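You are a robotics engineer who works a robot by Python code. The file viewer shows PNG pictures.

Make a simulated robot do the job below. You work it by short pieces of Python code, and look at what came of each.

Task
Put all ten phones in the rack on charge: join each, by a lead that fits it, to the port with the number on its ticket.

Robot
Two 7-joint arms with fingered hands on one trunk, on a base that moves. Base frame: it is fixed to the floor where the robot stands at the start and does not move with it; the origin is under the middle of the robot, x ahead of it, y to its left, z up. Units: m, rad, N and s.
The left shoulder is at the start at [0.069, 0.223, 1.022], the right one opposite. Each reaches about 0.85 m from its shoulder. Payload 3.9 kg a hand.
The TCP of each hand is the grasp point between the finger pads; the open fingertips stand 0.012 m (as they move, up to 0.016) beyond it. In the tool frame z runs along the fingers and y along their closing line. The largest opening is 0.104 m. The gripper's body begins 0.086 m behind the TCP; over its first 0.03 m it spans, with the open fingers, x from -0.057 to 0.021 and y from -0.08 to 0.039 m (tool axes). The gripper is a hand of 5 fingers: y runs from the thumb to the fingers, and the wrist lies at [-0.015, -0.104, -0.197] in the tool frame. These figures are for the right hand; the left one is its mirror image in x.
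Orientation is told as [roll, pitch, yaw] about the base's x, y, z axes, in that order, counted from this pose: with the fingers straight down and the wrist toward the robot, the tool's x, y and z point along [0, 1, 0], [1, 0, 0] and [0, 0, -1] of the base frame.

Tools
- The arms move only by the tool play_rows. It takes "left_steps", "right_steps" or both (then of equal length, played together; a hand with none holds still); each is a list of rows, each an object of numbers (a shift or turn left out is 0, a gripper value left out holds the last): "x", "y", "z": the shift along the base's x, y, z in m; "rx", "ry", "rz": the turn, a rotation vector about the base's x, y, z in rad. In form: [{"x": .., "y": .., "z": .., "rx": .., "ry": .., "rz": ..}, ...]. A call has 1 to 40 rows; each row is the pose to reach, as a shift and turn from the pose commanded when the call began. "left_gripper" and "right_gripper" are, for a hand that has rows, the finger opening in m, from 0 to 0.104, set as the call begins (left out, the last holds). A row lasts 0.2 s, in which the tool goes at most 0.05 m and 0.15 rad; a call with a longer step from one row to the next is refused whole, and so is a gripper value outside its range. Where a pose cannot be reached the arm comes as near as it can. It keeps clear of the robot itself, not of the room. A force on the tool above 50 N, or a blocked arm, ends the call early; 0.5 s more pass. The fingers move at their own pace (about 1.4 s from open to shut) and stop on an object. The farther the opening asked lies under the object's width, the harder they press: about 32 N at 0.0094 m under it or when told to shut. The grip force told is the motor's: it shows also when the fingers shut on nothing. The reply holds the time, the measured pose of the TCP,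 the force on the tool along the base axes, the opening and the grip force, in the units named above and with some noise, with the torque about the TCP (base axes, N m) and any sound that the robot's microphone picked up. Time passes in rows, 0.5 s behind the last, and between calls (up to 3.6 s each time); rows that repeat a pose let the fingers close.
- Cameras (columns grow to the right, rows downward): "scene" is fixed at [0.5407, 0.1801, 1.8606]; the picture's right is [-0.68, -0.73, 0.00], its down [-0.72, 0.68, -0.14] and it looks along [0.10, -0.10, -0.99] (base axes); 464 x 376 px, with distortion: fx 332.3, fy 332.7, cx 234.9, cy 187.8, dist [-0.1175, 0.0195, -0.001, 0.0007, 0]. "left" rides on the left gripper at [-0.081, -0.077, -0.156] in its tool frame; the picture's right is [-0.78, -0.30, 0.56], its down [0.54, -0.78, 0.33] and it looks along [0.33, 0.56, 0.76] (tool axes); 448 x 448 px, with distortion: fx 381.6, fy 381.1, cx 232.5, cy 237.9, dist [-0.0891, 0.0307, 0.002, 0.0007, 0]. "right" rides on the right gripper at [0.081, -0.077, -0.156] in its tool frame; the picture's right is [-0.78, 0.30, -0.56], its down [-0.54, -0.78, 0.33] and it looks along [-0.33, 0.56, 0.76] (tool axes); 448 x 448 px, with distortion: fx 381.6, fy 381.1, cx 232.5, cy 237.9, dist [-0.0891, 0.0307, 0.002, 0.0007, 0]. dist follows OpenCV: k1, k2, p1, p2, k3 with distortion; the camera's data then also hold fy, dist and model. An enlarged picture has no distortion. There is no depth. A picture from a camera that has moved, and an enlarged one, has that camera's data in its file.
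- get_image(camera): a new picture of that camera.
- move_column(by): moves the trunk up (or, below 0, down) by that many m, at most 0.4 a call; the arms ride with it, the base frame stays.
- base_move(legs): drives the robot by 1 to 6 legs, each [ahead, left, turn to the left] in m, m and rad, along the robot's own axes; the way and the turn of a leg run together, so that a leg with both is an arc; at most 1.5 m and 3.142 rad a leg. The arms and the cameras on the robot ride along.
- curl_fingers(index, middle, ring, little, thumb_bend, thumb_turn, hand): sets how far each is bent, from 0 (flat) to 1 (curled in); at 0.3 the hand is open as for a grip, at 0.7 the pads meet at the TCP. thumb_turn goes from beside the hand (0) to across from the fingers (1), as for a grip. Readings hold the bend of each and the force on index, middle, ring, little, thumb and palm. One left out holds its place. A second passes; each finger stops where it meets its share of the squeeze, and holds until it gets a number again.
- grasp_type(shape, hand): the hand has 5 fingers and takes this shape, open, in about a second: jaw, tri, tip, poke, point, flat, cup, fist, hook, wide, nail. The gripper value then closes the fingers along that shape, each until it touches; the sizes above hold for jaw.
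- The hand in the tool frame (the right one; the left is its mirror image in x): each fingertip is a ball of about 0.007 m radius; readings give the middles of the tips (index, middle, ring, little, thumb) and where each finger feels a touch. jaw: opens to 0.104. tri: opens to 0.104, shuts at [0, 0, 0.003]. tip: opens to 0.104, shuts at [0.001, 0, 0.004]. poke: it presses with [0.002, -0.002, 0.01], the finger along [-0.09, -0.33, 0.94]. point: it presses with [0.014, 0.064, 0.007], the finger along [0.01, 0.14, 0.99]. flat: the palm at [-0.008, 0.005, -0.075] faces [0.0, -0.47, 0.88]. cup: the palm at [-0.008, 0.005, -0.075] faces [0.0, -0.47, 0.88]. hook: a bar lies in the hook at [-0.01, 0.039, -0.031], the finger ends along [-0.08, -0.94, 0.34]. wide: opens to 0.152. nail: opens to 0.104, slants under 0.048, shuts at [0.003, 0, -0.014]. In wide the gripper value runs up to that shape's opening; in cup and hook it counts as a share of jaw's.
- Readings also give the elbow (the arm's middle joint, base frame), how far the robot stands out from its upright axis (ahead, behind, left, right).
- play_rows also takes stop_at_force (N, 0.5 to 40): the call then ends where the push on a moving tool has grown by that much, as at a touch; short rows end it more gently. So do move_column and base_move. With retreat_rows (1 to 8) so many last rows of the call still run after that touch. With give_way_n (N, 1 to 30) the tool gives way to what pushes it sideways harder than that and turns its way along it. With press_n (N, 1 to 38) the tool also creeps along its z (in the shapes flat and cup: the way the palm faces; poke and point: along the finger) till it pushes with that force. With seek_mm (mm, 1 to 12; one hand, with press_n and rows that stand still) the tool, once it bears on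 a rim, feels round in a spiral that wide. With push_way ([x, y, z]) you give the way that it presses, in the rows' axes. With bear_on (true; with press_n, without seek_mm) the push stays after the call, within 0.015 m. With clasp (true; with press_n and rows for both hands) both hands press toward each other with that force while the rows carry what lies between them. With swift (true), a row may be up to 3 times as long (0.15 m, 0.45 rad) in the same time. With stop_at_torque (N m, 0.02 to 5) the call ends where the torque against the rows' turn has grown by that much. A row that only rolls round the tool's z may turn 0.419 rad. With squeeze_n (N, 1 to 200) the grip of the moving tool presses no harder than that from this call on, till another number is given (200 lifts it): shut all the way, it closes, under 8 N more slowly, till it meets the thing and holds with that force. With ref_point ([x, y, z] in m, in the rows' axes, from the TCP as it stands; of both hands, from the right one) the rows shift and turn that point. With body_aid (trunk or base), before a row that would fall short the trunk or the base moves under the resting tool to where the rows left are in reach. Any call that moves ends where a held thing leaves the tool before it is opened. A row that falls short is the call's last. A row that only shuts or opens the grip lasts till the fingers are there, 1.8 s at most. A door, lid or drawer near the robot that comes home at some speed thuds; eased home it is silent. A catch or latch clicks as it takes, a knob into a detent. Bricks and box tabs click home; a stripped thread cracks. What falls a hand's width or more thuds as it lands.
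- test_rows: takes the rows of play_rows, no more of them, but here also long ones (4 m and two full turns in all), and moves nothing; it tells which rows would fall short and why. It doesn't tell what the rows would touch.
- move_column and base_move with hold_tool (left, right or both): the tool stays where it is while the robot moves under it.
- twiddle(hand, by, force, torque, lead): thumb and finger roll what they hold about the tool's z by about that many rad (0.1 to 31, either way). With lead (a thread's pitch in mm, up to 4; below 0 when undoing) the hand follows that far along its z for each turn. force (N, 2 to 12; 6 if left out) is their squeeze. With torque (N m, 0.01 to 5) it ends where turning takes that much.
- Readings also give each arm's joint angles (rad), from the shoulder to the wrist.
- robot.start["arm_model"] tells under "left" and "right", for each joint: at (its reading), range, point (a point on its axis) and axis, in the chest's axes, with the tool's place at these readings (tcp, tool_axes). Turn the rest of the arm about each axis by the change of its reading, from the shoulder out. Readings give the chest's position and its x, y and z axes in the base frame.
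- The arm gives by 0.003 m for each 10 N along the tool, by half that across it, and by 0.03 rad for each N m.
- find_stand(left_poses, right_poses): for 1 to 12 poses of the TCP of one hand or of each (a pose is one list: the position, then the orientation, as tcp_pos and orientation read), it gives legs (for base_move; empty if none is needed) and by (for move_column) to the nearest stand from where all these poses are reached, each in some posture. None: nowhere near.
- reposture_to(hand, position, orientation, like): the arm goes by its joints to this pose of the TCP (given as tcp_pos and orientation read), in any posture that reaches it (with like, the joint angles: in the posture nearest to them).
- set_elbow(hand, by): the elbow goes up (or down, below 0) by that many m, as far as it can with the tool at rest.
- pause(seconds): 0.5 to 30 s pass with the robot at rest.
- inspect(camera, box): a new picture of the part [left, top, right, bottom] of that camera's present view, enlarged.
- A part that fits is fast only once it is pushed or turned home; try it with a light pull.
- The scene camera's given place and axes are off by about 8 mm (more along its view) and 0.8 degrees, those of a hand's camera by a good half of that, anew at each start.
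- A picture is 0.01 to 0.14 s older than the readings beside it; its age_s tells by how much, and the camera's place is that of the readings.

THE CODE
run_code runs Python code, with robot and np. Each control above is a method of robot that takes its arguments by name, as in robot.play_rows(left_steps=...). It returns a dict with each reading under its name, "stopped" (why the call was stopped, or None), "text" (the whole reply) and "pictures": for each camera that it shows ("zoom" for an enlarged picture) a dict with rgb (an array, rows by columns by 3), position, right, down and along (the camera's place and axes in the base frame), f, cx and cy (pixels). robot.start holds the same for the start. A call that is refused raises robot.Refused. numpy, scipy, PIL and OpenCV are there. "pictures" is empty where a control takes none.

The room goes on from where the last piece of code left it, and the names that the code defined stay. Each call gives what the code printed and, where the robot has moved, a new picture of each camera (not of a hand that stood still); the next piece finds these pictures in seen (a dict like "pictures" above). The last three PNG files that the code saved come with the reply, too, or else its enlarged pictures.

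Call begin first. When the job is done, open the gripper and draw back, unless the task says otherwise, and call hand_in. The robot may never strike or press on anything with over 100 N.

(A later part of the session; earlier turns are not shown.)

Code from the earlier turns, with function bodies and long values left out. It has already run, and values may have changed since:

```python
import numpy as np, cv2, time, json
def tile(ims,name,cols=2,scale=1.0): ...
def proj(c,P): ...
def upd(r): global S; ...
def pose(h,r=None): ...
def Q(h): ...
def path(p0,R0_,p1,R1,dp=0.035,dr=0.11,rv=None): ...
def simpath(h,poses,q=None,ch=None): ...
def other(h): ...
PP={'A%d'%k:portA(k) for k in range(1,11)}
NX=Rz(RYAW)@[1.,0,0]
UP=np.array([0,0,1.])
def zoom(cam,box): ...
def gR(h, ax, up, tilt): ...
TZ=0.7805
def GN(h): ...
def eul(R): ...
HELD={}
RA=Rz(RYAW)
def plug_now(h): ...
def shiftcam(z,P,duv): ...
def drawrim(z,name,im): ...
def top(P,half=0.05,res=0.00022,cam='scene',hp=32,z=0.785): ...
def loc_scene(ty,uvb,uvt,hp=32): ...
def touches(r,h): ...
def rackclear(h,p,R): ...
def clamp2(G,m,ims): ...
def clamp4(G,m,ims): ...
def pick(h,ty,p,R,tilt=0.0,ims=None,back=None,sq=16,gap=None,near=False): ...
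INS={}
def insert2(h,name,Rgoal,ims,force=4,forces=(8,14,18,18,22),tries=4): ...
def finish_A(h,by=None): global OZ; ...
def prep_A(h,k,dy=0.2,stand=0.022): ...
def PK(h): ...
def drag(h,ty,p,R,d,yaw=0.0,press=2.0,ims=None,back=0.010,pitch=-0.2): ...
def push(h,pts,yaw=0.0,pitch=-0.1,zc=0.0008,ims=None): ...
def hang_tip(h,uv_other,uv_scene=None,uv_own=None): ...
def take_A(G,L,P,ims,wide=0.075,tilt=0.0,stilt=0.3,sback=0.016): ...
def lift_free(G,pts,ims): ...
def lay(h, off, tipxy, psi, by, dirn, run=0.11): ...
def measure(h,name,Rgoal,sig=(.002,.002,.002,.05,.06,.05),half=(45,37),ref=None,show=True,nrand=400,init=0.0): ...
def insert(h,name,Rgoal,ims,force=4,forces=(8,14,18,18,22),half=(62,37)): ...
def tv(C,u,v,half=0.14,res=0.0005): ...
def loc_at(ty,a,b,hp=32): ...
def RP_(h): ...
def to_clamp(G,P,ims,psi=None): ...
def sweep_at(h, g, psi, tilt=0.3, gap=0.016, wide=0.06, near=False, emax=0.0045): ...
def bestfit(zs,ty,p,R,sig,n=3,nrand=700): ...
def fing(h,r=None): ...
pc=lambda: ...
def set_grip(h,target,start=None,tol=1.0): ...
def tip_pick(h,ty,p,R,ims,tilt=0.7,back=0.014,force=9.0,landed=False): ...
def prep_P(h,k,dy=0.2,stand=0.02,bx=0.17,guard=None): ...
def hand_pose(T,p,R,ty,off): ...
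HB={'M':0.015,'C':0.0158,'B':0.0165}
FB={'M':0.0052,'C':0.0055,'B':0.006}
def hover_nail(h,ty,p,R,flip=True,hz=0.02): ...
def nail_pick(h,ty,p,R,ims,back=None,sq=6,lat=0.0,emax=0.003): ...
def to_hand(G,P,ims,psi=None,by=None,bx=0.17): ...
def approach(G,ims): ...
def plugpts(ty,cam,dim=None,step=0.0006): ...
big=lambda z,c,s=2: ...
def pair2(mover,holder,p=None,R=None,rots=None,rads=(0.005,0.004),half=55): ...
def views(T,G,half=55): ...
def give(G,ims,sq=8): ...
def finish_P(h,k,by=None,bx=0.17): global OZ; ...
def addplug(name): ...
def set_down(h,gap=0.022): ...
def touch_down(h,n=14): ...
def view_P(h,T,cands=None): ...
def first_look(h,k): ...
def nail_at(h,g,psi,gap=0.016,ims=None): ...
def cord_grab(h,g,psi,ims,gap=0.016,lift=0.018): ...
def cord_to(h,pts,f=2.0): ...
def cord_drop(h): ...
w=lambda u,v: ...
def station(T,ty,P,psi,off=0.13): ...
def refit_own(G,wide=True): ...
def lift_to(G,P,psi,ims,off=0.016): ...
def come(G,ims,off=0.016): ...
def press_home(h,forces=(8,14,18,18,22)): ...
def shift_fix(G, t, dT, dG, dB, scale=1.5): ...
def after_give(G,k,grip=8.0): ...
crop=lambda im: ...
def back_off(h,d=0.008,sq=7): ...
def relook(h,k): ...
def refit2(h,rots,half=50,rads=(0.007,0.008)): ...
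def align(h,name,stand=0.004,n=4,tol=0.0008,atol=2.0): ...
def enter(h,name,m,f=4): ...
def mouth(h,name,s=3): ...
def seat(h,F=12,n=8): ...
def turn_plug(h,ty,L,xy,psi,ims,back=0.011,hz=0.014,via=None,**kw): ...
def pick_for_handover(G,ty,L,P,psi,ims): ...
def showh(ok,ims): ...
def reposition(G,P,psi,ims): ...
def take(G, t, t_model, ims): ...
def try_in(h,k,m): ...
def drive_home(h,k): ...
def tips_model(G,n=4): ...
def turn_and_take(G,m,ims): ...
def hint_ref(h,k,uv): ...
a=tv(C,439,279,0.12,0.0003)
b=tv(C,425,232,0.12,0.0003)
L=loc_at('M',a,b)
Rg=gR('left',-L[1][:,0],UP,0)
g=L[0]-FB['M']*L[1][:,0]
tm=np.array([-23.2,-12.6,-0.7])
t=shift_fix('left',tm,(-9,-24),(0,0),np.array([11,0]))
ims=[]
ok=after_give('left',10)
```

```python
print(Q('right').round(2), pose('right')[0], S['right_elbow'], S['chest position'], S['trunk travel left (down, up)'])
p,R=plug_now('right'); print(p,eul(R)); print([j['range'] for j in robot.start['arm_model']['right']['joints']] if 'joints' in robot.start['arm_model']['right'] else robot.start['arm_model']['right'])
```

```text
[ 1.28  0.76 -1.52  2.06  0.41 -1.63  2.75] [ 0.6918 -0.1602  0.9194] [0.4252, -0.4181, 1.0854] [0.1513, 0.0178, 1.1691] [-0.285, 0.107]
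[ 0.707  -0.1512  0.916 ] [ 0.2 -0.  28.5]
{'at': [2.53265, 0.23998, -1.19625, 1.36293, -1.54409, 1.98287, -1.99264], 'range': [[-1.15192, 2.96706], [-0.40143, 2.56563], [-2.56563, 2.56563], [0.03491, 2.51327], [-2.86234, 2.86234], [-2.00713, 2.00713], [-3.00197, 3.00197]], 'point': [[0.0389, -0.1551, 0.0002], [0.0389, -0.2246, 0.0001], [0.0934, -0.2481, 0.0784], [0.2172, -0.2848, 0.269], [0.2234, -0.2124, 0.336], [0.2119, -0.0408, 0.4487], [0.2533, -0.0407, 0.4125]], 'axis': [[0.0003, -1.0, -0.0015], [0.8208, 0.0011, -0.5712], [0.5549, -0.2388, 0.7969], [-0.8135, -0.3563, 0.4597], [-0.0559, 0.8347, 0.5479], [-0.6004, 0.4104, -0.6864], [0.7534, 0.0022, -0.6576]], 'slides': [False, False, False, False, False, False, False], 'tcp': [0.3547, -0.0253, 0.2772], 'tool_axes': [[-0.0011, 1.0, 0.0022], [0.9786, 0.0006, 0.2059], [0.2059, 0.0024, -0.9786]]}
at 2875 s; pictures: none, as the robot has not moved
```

```python
h='right'; T=PP['P10']; H=HELD[h]; print(H['ty'],H['pt'],eul(H['Rt']))
def handfor(h,p,R):
    H=HELD[h]; Rh=R@H['Rt'].T; return p-Rh@H['pt'],Rh
ph1,Rh1=handfor(h,T,RA); ph0,Rh0=handfor(h,T-0.04*NX,RA); print(ph1,Rh1.round(2))
for dx in (-0.06,-0.03,0,0.03):
    out=[]
    for dy in (-0.08,0,0.06,0.12):
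        for dz in (0,):
            d=np.array([dx,dy,dz]); ps=path(*pose(h),ph0-d,Rh0)+path(ph0-d,Rh0,ph1-d,Rh1); qs,w,mm=simpath(h,ps,None); out.append('dy%+.2f e%.3f m%.2f q6 %.2f q7 %.2f'%(dy,w,mm,qs[-1][5],qs[-1][6]))
    print(dx,out)
for dz in (-0.1,-0.05,0.05,0.1):
    d=np.array([0,0,dz]); ps=path(*pose(h),ph0-d,Rh0)+path(ph0-d,Rh0,ph1-d,Rh1); qs,w,mm=simpath(h,ps,None); print(dz,w,mm,qs[-1].round(2))
```

```text
Mv [ 0.0106 -0.002   0.0144] [179.5 -42.2  -7.4]
[ 0.7938 -0.1806  0.915 ] [[ 0.73 -0.13  0.67]
 [-0.16 -0.99 -0.01]
 [ 0.67 -0.1  -0.74]]
-0.06 ['dy-0.08 e0.000 m0.12 q6 -1.68 q7 2.43', 'dy+0.00 e0.000 m0.16 q6 -1.70 q7 2.42', 'dy+0.06 e0.000 m0.22 q6 -1.66 q7 2.42', 'dy+0.12 e0.000 m0.28 q6 -1.59 q7 2.38']
-0.03 ['dy-0.08 e0.001 m0.05 q6 -1.74 q7 2.31', 'dy+0.00 e0.000 m0.09 q6 -1.79 q7 2.38', 'dy+0.06 e0.000 m0.15 q6 -1.75 q7 2.44', 'dy+0.12 e0.000 m0.24 q6 -1.68 q7 2.42']
0 ['dy-0.08 e0.021 m0.05 q6 -1.93 q7 2.70', 'dy+0.00 e0.012 m0.05 q6 -1.89 q7 2.55', 'dy+0.06 e0.000 m0.08 q6 -1.83 q7 2.50', 'dy+0.12 e0.000 m0.18 q6 -1.75 q7 2.46']
0.03 ['dy-0.08 e0.051 m0.05 q6 -1.96 q7 2.91', 'dy+0.00 e0.019 m0.05 q6 -1.95 q7 2.77', 'dy+0.06 e0.007 m0.05 q6 -1.90 q7 2.62', 'dy+0.12 e0.000 m0.12 q6 -1.81 q7 2.52']
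-0.1 0.010276847977486386 0.04999999999999982 [ 1.52  0.42 -1.45  1.48  0.63 -1.92  2.84]
-0.05 0.004090635460638347 0.04999999999999982 [ 1.31  0.39 -1.29  1.46  0.41 -1.92  2.77]
0.05 0.0001750582941802431 0.12896946951539 [ 0.68 -0.04 -0.39  1.35 -0.63 -1.65  2.2 ]
0.1 0.00019555528409728672 0.2077827082398631 [ 0.67  0.03 -0.53  1.25 -0.52 -1.6   2.37]
at 2875 s; pictures: none, as the robot has not moved
```

```python
ok=prep_P('right',10,dy=0.28,bx=0.11); print(ok); fing('right')
if ok:
    m=first_look('right',10); tile(m['ims'],'a.png',2,1.3)
```

```text
base [0.1134, 0.1003, -0.009]
carry err 0.0001 m 0.24 env 0.042 arm 0.187 body 0.201 oth 0.330 n 9 q [ 0.99  0.38 -0.83  1.34  0.   -1.73  2.43]
  F [ 0.1 -0.2  0.1] gap 0.0001 grip 7.1 [ 1.314  0.534 -1.424  1.339  0.469 -1.635  2.775] []
view left [0.653 0.195 1.032] 0.75 (375, 300) err 0.0000 m 0.49 env 0.059 arm 0.127 body 0.179 oth 0.113 n 11 q [ 1.19  0.09 -0.64  0.6   2.19 -1.08 -1.67]
True
   gap 0.1 grip 6.9 idx [1.4 5.9 3.8] th [-0.4 -9.5  3. ] F 7.8 7.8 touch (array([0.8, 1.3, 3.3]), array([ 1.3, -3.3,  4.2])) [-0.1  0.2 -0.3]
lock 0.91 0.38 fit 0.30 tip-port [-21.1  -4.7  -1.4] ang [-1.6  0.1 -0.5]
at 2884 s; pictures: scene, right, left, a.png
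```

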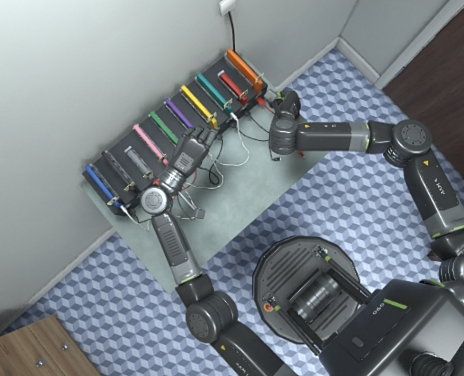

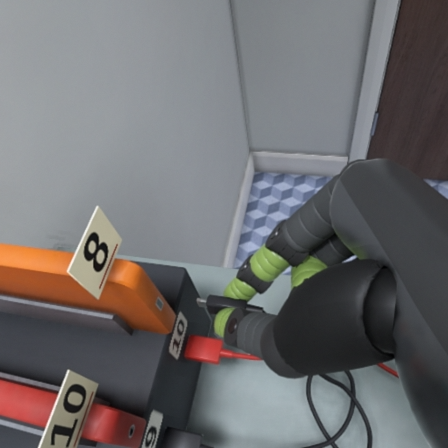

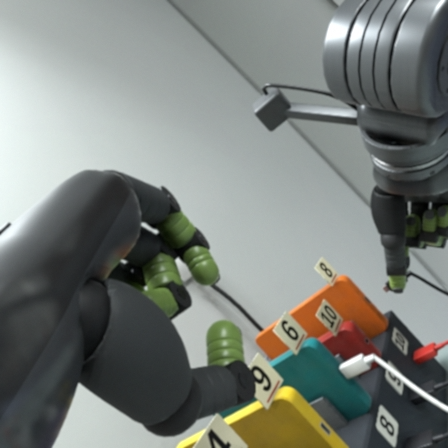

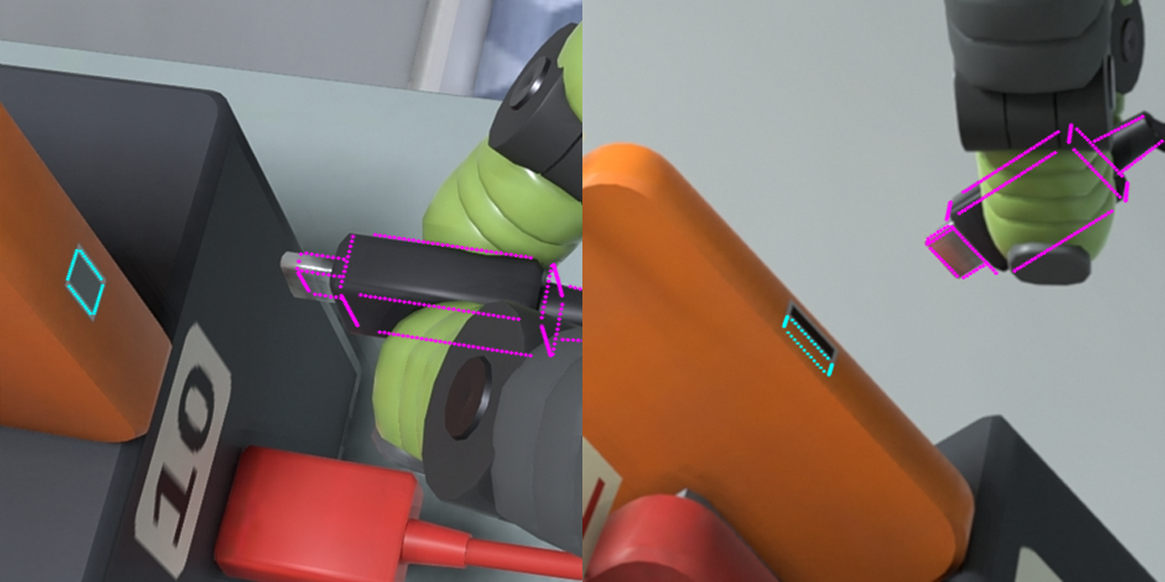

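```python
m=hint_ref('right',10,(176.8,255.5)); tile(m['ims'],'a.png',2,1.3)
```

```text
hint shift px [10.8  0. ]
  lock 0.25 [170.8 261.5]
lock 0.91 1.00 fit 0.31 tip-port [-20.8  -4.6  -2.2] ang [0.4 0.3 0.7]
at 2884 s; pictures: a.png
```

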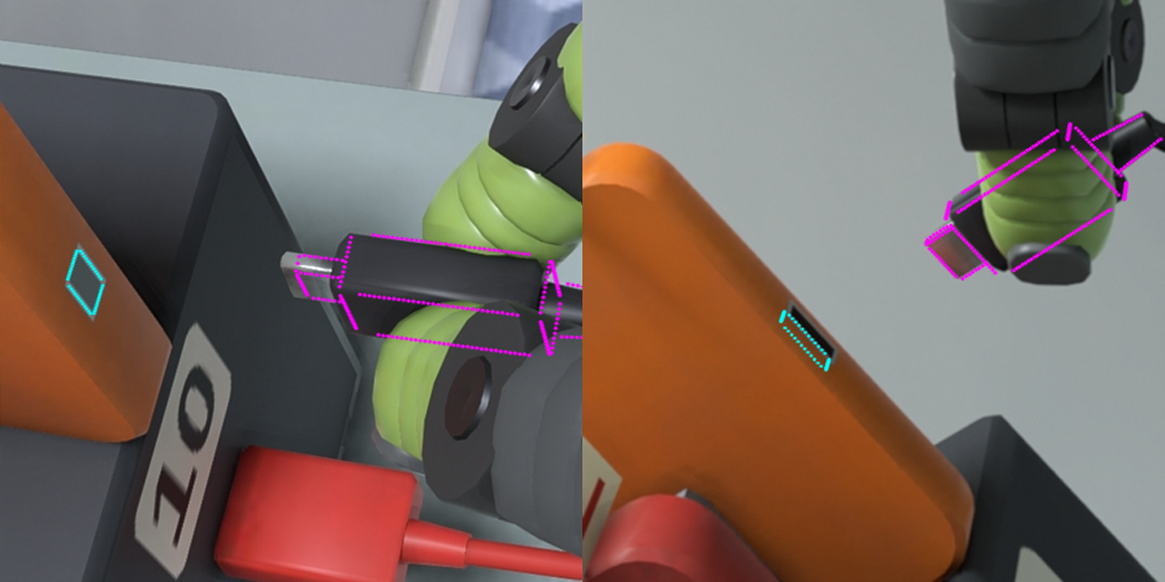

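```python
def hard_ref(h,k,uv):
    name='P%d'%k; box=INS['ref']['box']; z=zoom(other(h),box); d=np.array(uv,float)-proj(z,PP[name])
    z2=shiftcam(z,PP[name],d); z2['box']=box; INS['ref']=z2
    a=cv2.resize(cv2.getRectSubPix(z2['rgb'],(100,100),tuple(map(float,uv))),(500,500),interpolation=cv2.INTER_CUBIC)
    b=cv2.resize(cv2.getRectSubPix(drawrim(z2,name,z2['rgb'].copy()),(100,100),tuple(map(float,uv))),(500,500),interpolation=cv2.INTER_CUBIC)
    m=measure(h,name,RA,ref=z2,sig=(.003,.003,.004,.08,.1,.08),half=(55,37),nrand=1000,show=False,init=1); INS['m']=m
    tile([a,b],'b.png',2,1); return m
m=hard_ref('right',10,(176.8,255.5)); tile(m['ims'],'a.png',2,1.3)
```

```text
lock 0.91 1.00 fit 0.42 tip-port [-19.3  -4.6  -2.5] ang [1.9 0.3 1. ]
at 2884 s; pictures: b.png, a.png
```

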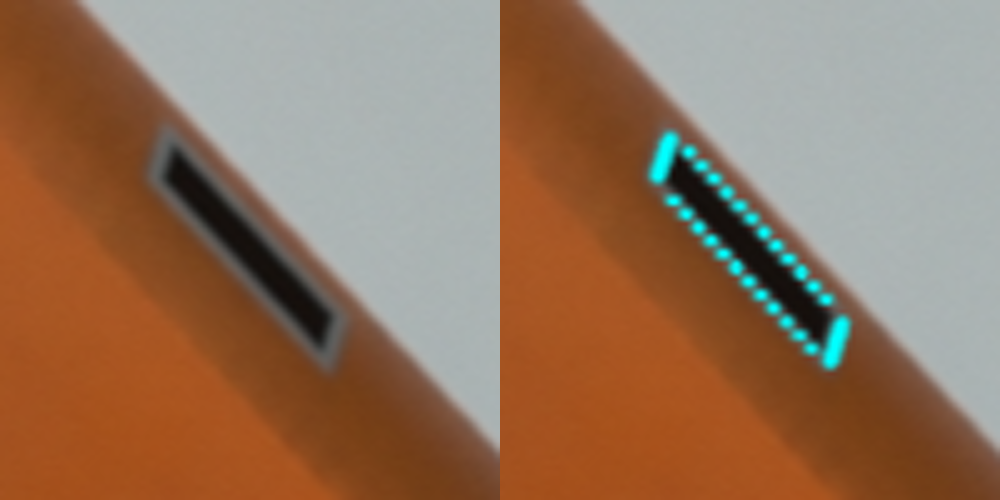

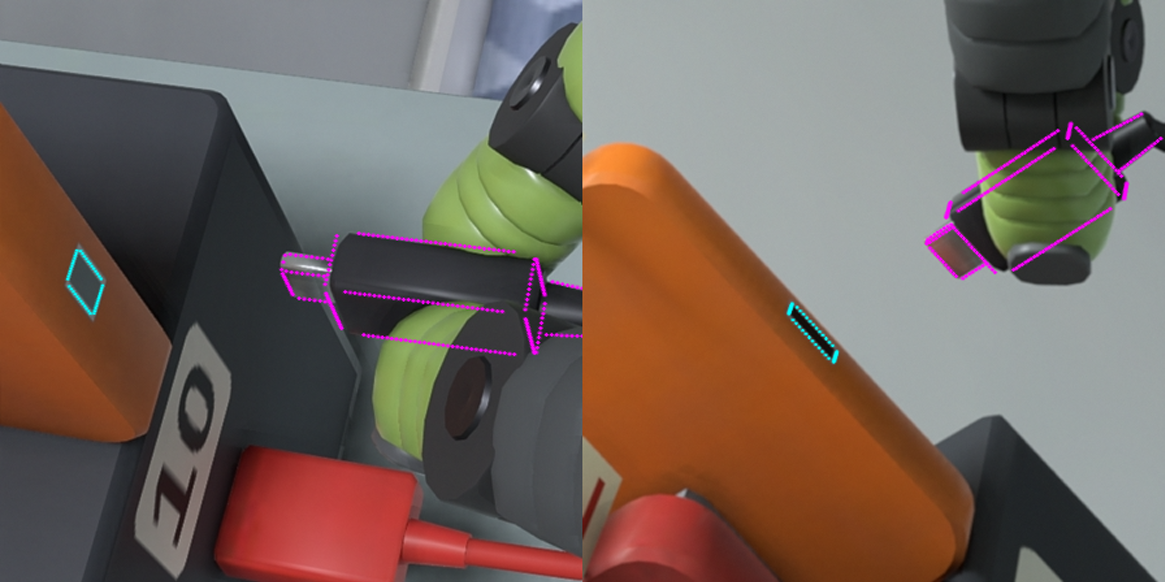

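```python
m2=try_in('right',10,m)
```

```text
lock 0.80 1.00 fit 0.42 tip-port [-5.8  1.4  1. ] ang [ 0.3 -1.1  0.1]
lock 0.81 1.00 fit 0.40 tip-port [-4.2  0.5  1.6] ang [-0.6 -1.  -0.1]
lock 0.82 1.00 fit 0.41 tip-port [-4.2  0.3  0.4] ang [-0.7 -1.2  0.1]
  advance stopped in row 9 (ri [-1.4 -0.7  0.4] []
  press 4 [ -25.4 -300.6  915.1] [-3.3 -0.1 -0. ] 6.9 []
lock 0.47 0.99 fit 0.35 tip-port [-0.9  3.7  1. ] ang [-0.7  0.8 -0.7]
   gap 0.1 grip 6.9 idx [0.6 6.9 3.2] th [ -1.6 -10.4   3.1] F 8.2 8.0 touch (array([0.8, 1.9, 4. ]), array([ 0. , -4.2,  3.7])) [-3.3 -0.1 -0. ]
at 2892 s; pictures: scene, right, a.png
```

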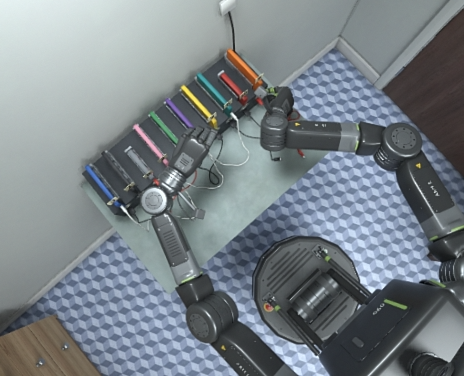

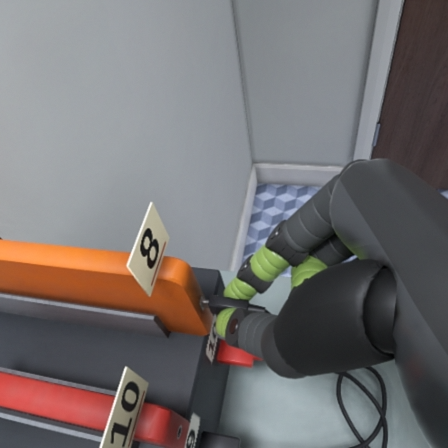

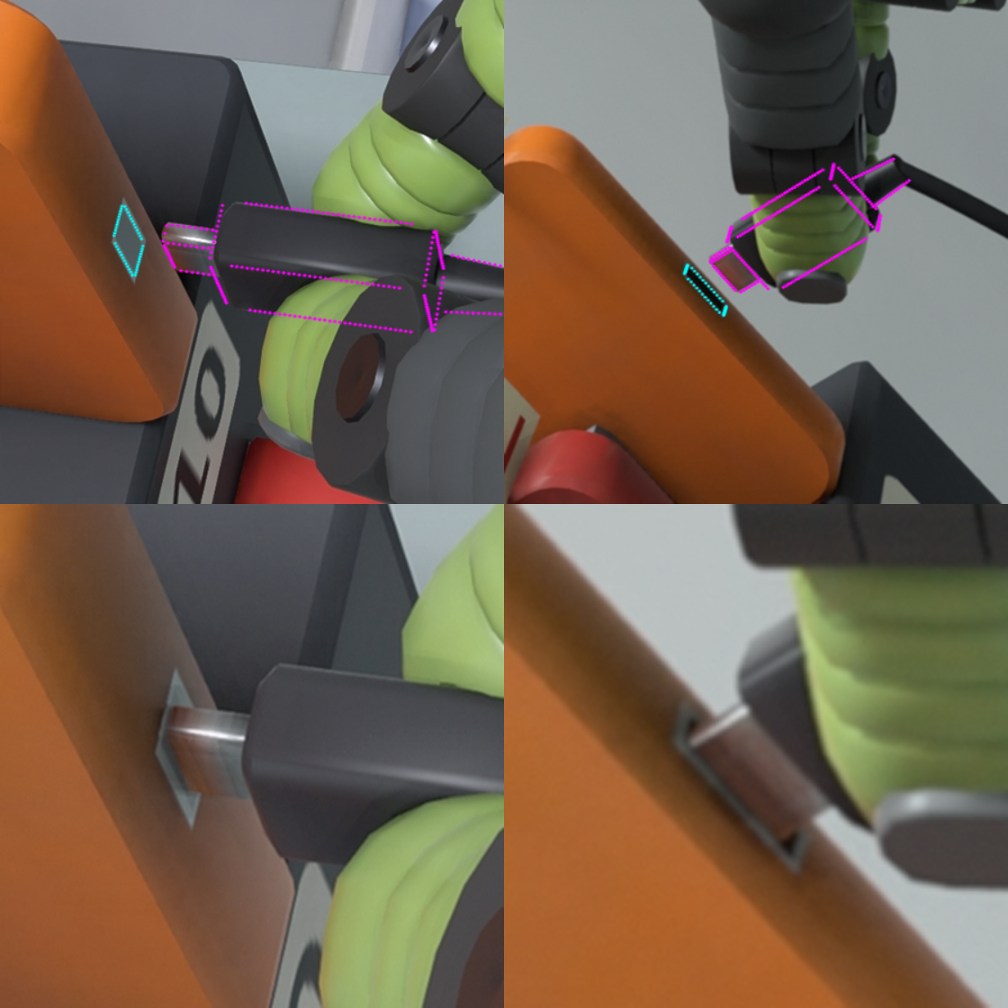

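```python
ok=drive_home('right',10); print(ok)
```

```text
gap 0.1 grip 16.7 idx [1.1 5.3 3.8] th [-0.5 -9.1  2.7] F 18.2 17.7 touch (array([0.4, 1.9, 4.2]), array([-0.7, -4.8,  3.1])) [-3.6 -0.6 -0.2]
  press 7 [ -22.4 -300.9  915.2] [-5.3 -0.5 -0.1] 17.0 []
  press 10 [ -18.5 -301.7  914.9] [-7.  -0.1 -0.2] 17.0 ['heard: snap']
  seat [ -17.8 -301.7  914.9] [-11.5  -0.3   0.1] []
   gap 0.1 grip 17.1 idx [1.  6.6 4. ] th [-1.  -8.8  2.8] F 17.5 17.6 touch (array([0.6, 1.6, 3.8]), array([ 0.2, -4.5,  2.3])) [-11.5  -0.3   0.1]
True
at 2900 s; pictures: scene, right, a.png
```

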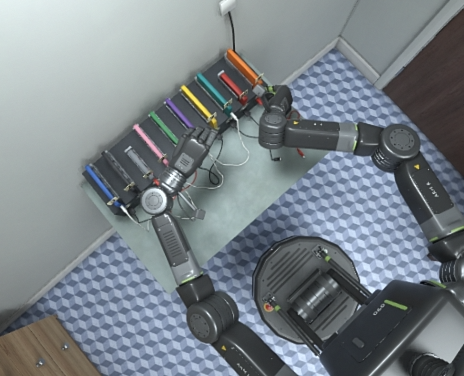

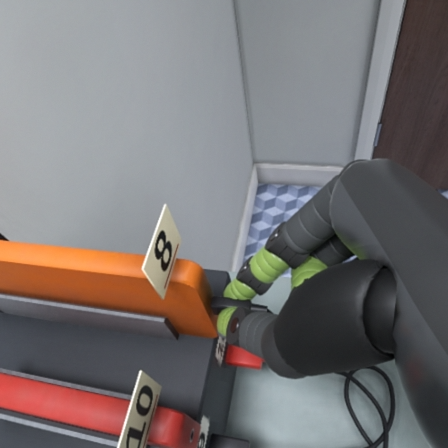

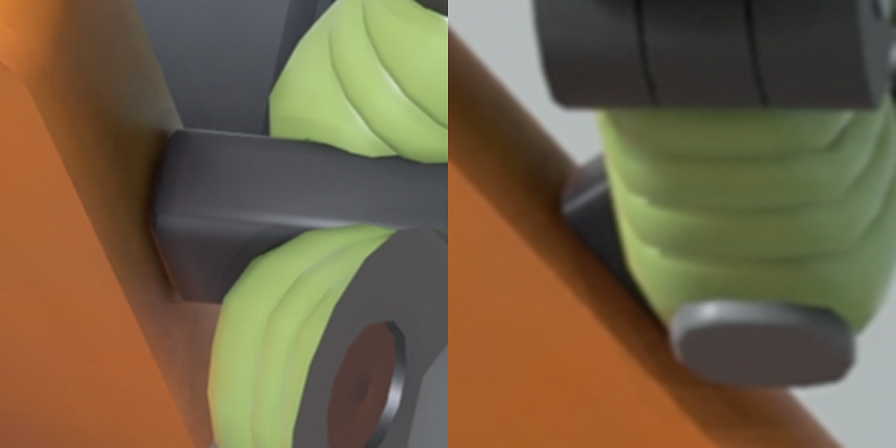

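```python
finish_P('right',10,by=-0.17,bx=0.15); addplug('P10')
```

```text
released at [-2.9 -0.  -1. ] []
parked True [ 1.57  1.78 -1.42  2.09  1.66 -1.01 -0.04] [ 1.49  1.76 -1.35  2.1   1.64 -0.99 -0.01]
base [0.1473, -0.1767, 0.003]
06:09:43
at 2919 s; pictures: scene, right, left, a.png, b.png
```

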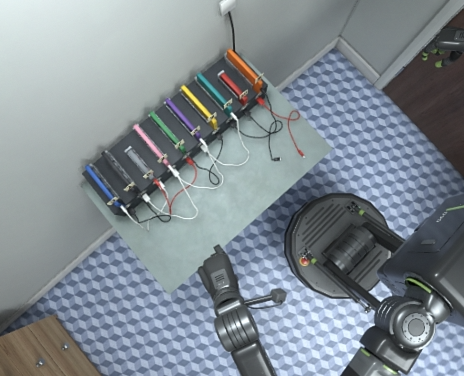

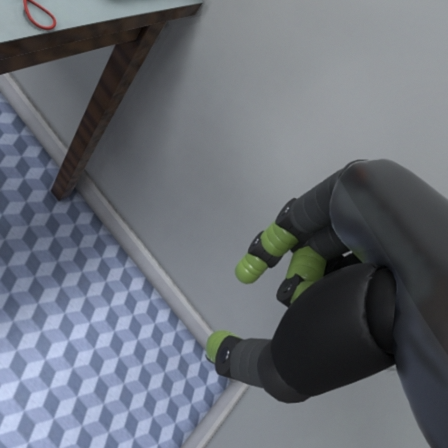

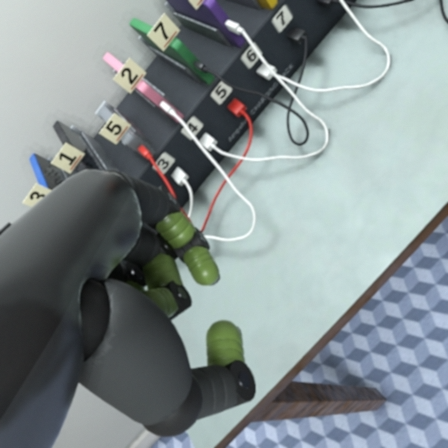

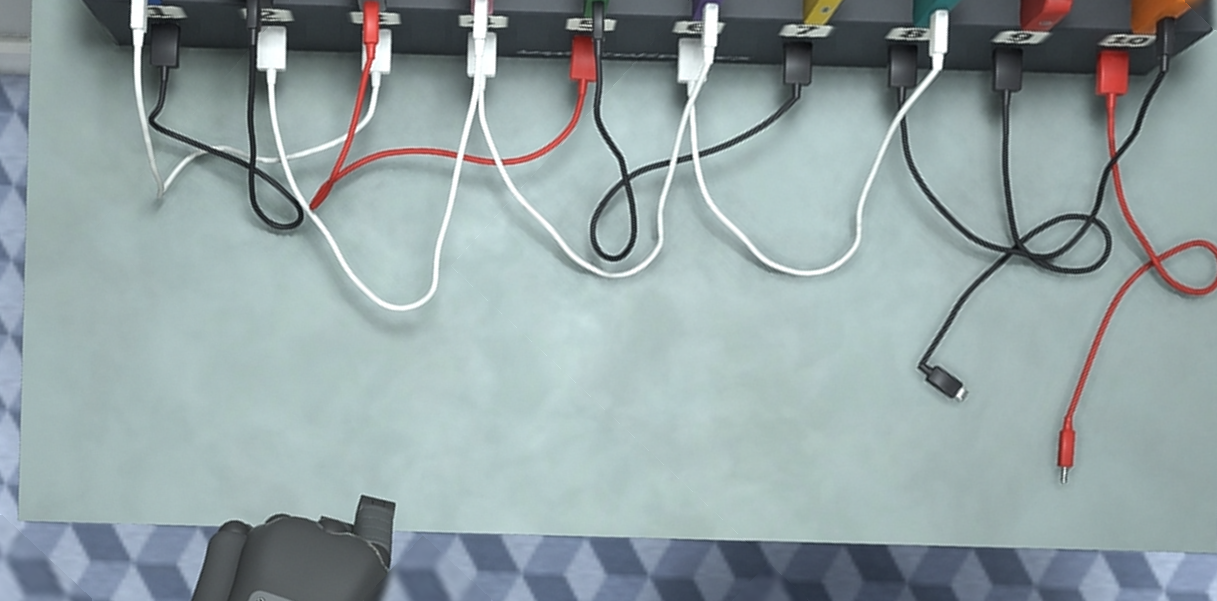

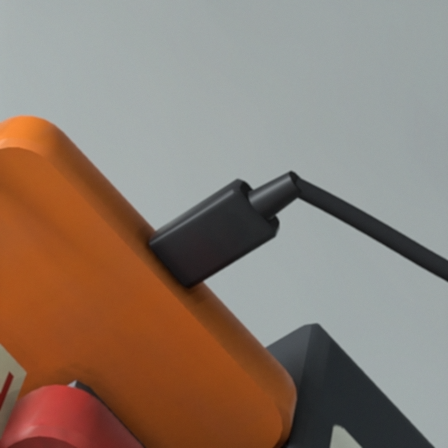

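```python
L=loc_scene('M',(944,381),(964,395)); 
C=np.array([0.70,-0.14,0.785]); tile([top(C,0.07,0.0002,hp=32),L[2]],'a.png',2,1)
```

```text
M [ 0.6247 -0.1053  0.7838] psi -125 fit 0.74
at 2919 s; pictures: a.png
```

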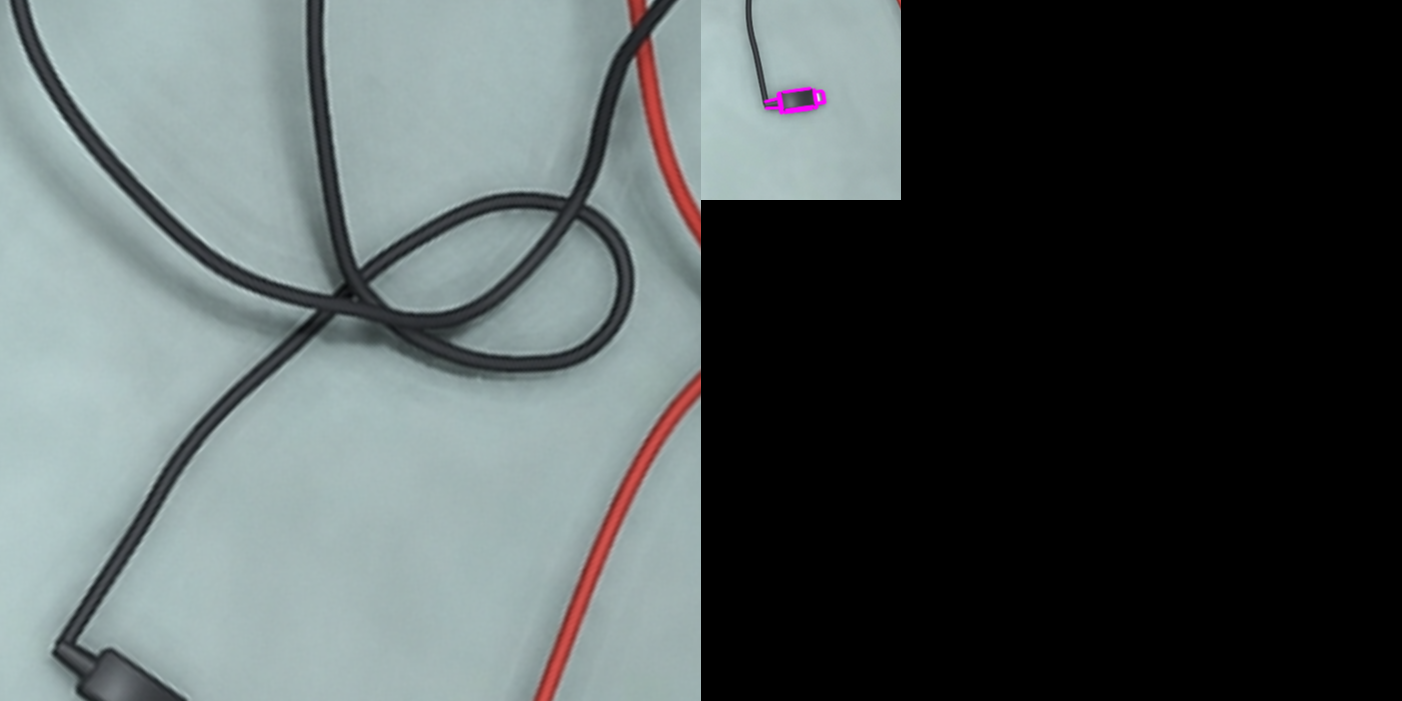

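```python
ims=[]
ok=pick_for_handover('right','M',L,[0.71,-0.045,0.88],-0.45,ims); print(ok); showh(ok,ims)
```

```text
T [ 1.17  1.12 -1.51  1.32  2.49 -0.98  1.51]
  fit 0.53 [ 0.6239 -0.1037  0.7838] psi -122 tips [-2.  -3.  28.1] [ 1.22 -0.08 -1.63  1.34  0.62 -1.76  2.04]
  fit 0.54 tips in plug frame [-2.  -3.  28.1] dyaw 2.7
  touch -2.4 True
  fit 0.54 tips in plug frame [-3.3  1.1  3.9] dyaw 3.1
  touch -3.5 True
  fit 0.51 tips in plug frame [-5.3  0.7  3.9] dyaw 0.3
   gap 7.3 grip 6.2 idx [  3.7   8.8 -14. ] th [  3.3 -13.5 -16.3] F 8.4 5.5 touch (array([ 2.8,  7.1, -8.8]), array([  2.1,  -7. , -13.2])) [-0.4 -0.9  3.5]
   gap 6.9 grip 6.0 idx [  3.7   8.8 -14. ] th [  3.3 -13.5 -16.3] F 4.9 4.9 touch (array([  2.1,   4.3, -11.2]), array([  2.6,  -7.3, -11.9])) [ 0.   0.5 -0.1]
  in hand [ 1.5  1.7 -0.9] [-2.5 -5.1 -2.3] fit 0.35
carry err 0.0000 m 0.32 env 0.016 arm 0.157 body 0.161 oth 0.102 n 20 q [ 1.38  0.02 -1.46  1.    1.45 -0.89 -0.24]
  F [ 0.5 -0.  -0.1] gap 0.0068 grip 6.1 [ 1.41   0.038 -1.527  1.031  1.511 -0.853 -0.223] []
   gap 6.8 grip 6.1 idx [  3.7   8.8 -14. ] th [  3.3 -13.5 -16.3] F 4.6 4.7 touch (array([  1.5,   3.6, -10.3]), array([  2.1,  -7.6, -12.2])) [ 0.5 -0.  -0.1]
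  own fit 0.48 [ -1.9  -6.3 -26. ] [np.float64(0.43), np.float64(0.48), np.float64(0.43), np.float64(0.24), np.float64(0.16)]
  come err 0.0001 m 0.45 env 0.036 arm 0.149 body 0.277 oth 0.014 n 7 q [ 0.92  0.89 -1.14  1.43  2.13 -0.81  1.77]
   gap 5.3 grip 5.6 idx [  3.6   8.4 -13.9] th [  3.5 -13.1 -14.2] F 4.7 5.3 touch (array([ 0.5,  2.9, -9.3]), array([ 0.5, -7.6, -8.2])) [-0.1 -0.   0.2]
  tips in plug frame [-22.8  11.9   0.4]
True
at 2956 s; pictures: scene, right, left, b.png, a.png
```

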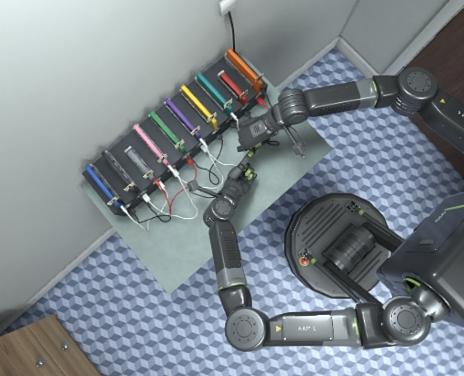

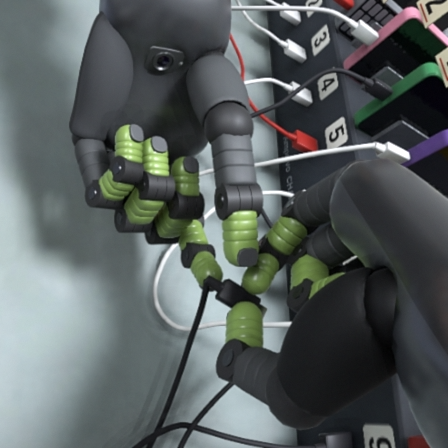

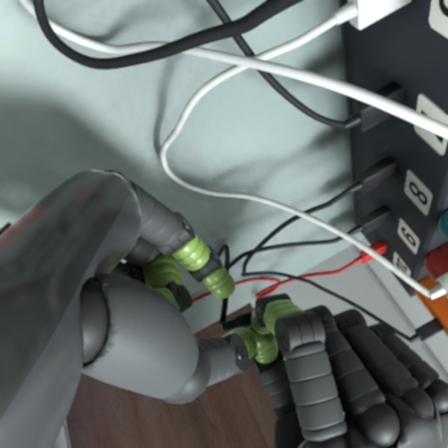

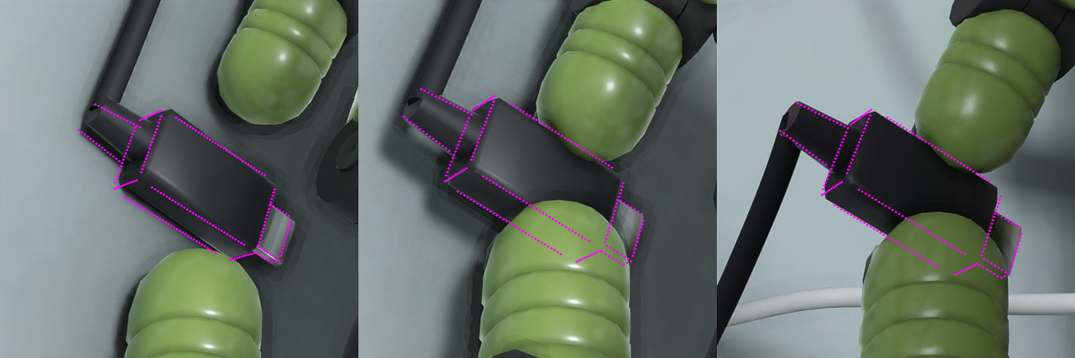

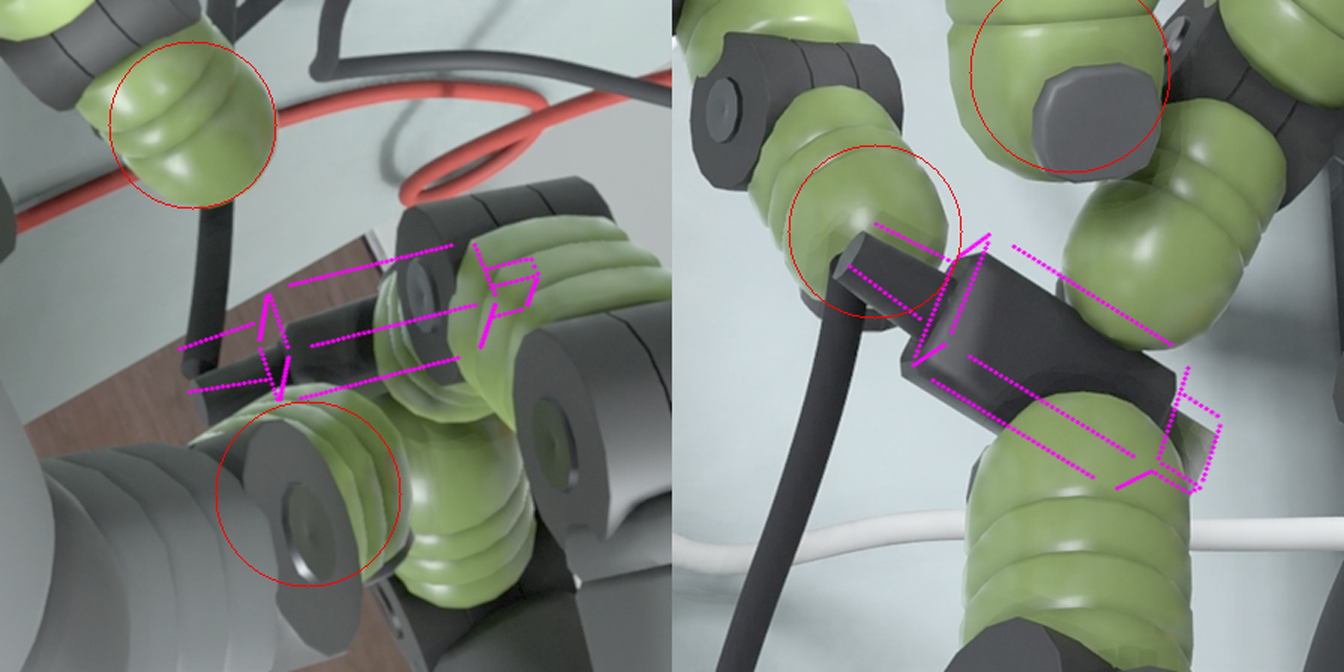

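```python
m=pair2('left','right',rots=[(a,b,0) for a in (-0.25,0,0.25) for b in (-0.1,0,0.1)]); tile(m['ims'],'a.png',2,1.4)
```

```text
fit 0.44 views differ [ 5.2  0.3 -1.3] rpy [ 21.9 -14.3 -23.9] left tips in plug frame [-25.5  14.2  -0.8]
at 2957 s; pictures: a.png
```

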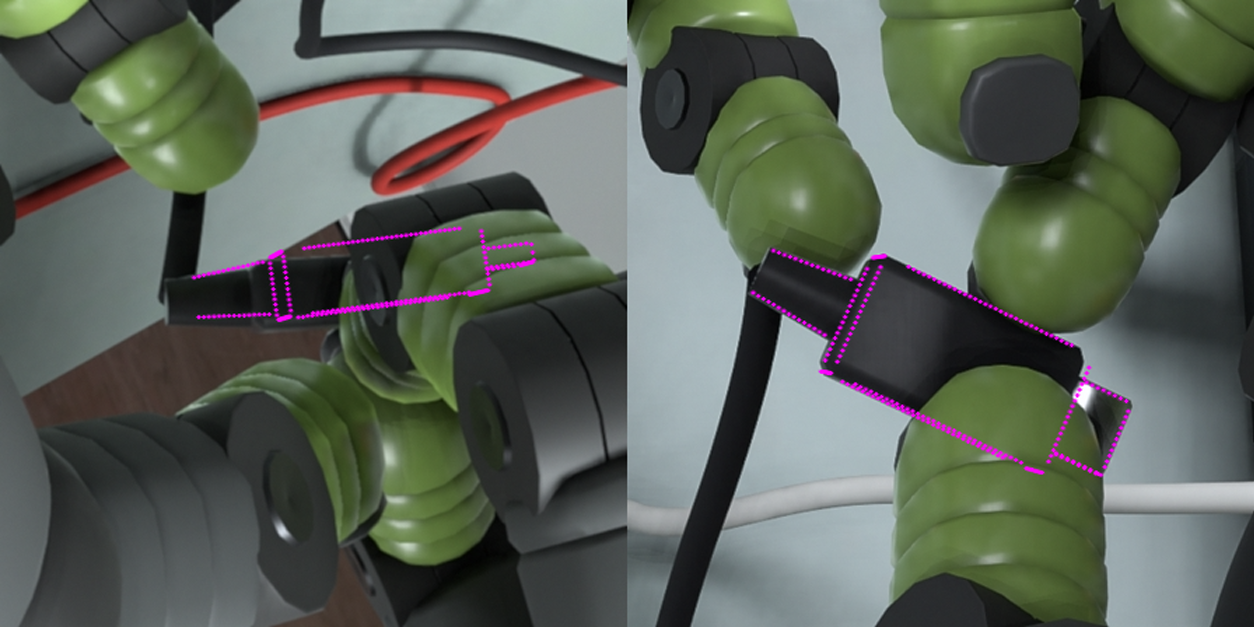

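```python
fing('right')
m=pair2('left','right',rots=[(a,b,0) for a in (0,0.25) for b in (-0.15,0,0.1)]); ims=list(m['ims'])
ok=False
if m['sc']>0.3 and touches(S,'right') is not None:
    ok=turn_and_take('right',m,ims)
print(ok); tile(ims,'a.png',2,1.0)
```

```text
gap 5.3 grip 5.6 idx [  3.6   8.4 -13.9] th [  3.5 -13.1 -14.2] F 4.7 5.3 touch (array([ 0.5,  2.9, -9.3]), array([ 0.5, -7.6, -8.2])) [-0.1 -0.   0.2]
  fit 0.46 views differ [ 6.2  1.5 -1. ] rpy [ 23.1 -14.3 -23.9] left tips in plug frame [-26.1  13.7  -1. ]
  bias [-4.9 -1.4  3.5]
  F [-1.4  1.6  0.2]
  off [-0.1 -2.2  1.2]
  F [-0.7  2.3  1. ]
  tips in plug frame [-12.5   2.2  -3.9]
   gap 6.9 grip 4.7 idx [-2.7  5.4  3.1] th [  0.1 -13.6   3. ] F 3.8 0.1 touch (array([-2.2,  1.4,  4.8]), array([ -0.2, -12.3,   7.6])) [-1.8  2.9  1.2]
   gap 1.4 grip 6.0 idx [  4.    6.6 -14.1] th [  2.3 -12.9 -12.8] F 5.4 11.8 touch (array([ 0.9,  1. , -9.4]), array([  3.1, -10.5, -10.2])) [ 2.  -2.6 -1.5]
   gap 7.2 grip 6.2 idx [-1.1  6.6  3.7] th [ -0.9 -10.7   1.6] F 4.9 6.5 touch (array([-0.7,  1.7,  2.3]), array([-0.7, -6.6,  3.8])) [-0.6  1.4  0.6]
   gap 4.3 grip 4.2 idx [-1.7  5.1  4. ] th [  0.2 -12.    3.3] F 2.9 3.0 touch (array([-0.1,  0.7,  3.9]), array([-0.3, -6.7,  3.3])) [ 0.2 -0.  -0.1]
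  in hand [-1.9 -0.6 -3.9] [ 0.   8.8 -4.1] fit 0.54 differ [ 1.9 -0.4 -2.5]
True
at 2968 s; pictures: scene, right, left, a.png
```

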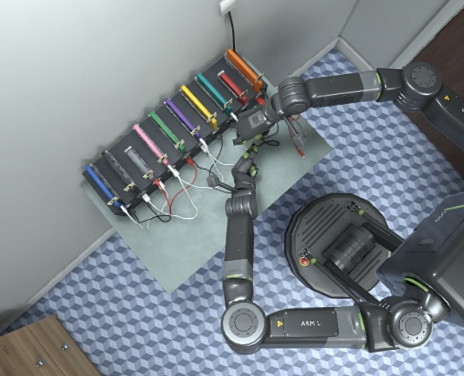

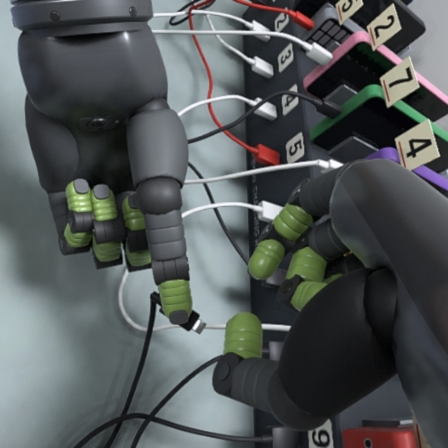

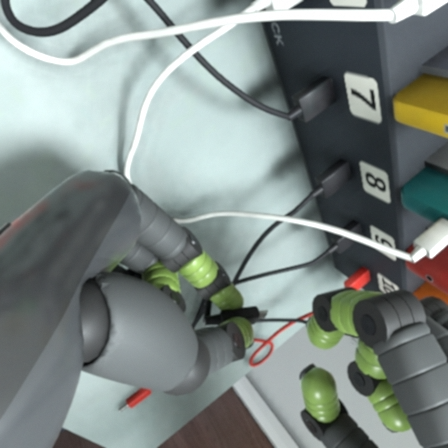

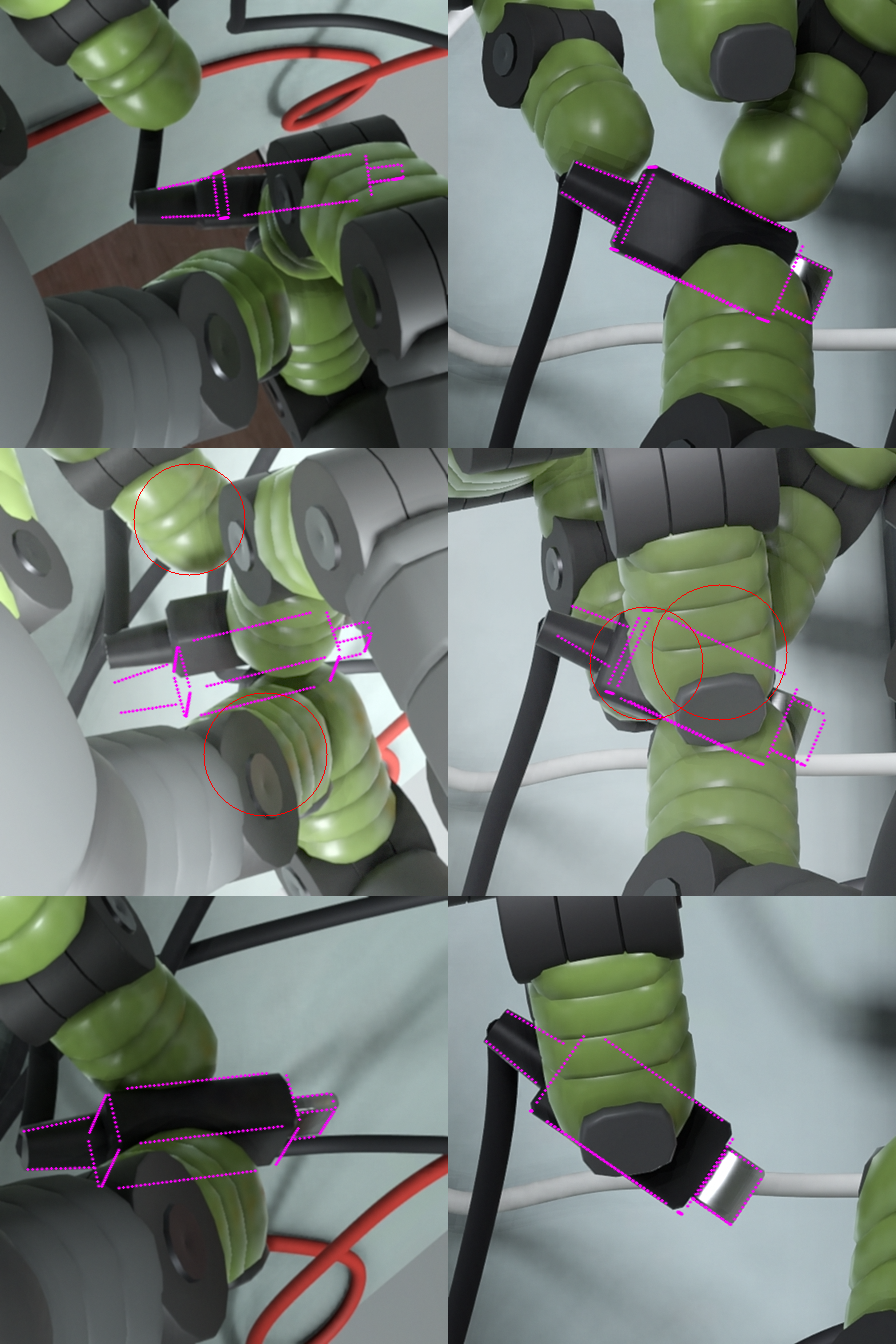

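```python
ok=after_give('right',7); print(ok); fing('left')
if ok:
    m=first_look('left',7); tile(m['ims'],'a.png',2,1.3)
```

```text
squeeze asked 13.7
   gap 2.6 grip 8.5 idx [-1.7  5.1  4. ] th [ -1.1 -11.7   3.1] F 7.6 7.5 touch (array([-1.4,  0.8,  3.8]), array([-0.2, -5.5,  3.2])) [-0.3  0.1  0.1]
carry err 0.0002 m 0.36 env 0.055 arm 0.156 body 0.151 oth 0.220 n 14 q [ 0.64  0.48 -0.82  2.02 -0.16 -1.65  2.22]
  F [ 0.2  0.  -0.1] gap 0.0026 grip 9.8 [ 1.155  0.688 -1.45   2.023  0.169 -1.641  2.724] []
   gap 2.6 grip 9.8 idx [-3.3  4.   4.6] th [ -2.  -11.9   2.8] F 8.6 8.7 touch (array([-1.8, -0.4,  2.8]), array([-2.4, -6.6,  4. ])) [ 0.2  0.  -0.1]
carry err 0.0002 m 0.26 env 0.024 arm 0.123 body 0.077 oth 0.144 n 9 q [ 0.66 -0.05 -0.44  1.48 -0.72 -1.63  2.13]
  F [ 0.4  0.  -0.3] gap 0.0031 grip 9.2 [ 1.206  0.37  -1.375  1.48   0.201 -1.85   2.84 ] []
view right [ 0.636 -0.365  1.031] -0.65 (230, 90) err 0.0000 m 0.80 env 0.063 arm 0.264 body 0.245 oth 0.125 n 6 q [ 1.2   0.58 -1.13  1.15  1.97 -0.93 -0.96]
True
   gap 3.1 grip 9.6 idx [-2.4  4.2  2.1] th [ -2.  -11.9   2.8] F 8.5 8.6 touch (array([-2.4,  0.2,  2.8]), array([-2.2, -7.2,  2.9])) [ 0.  -0.  -0.3]
lock 0.94 0.72 fit 0.41 tip-port [-17.7  -0.2  -1.7] ang [ 1.2 -0.9  0.7]
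at 2983 s; pictures: scene, right, left, a.png
```

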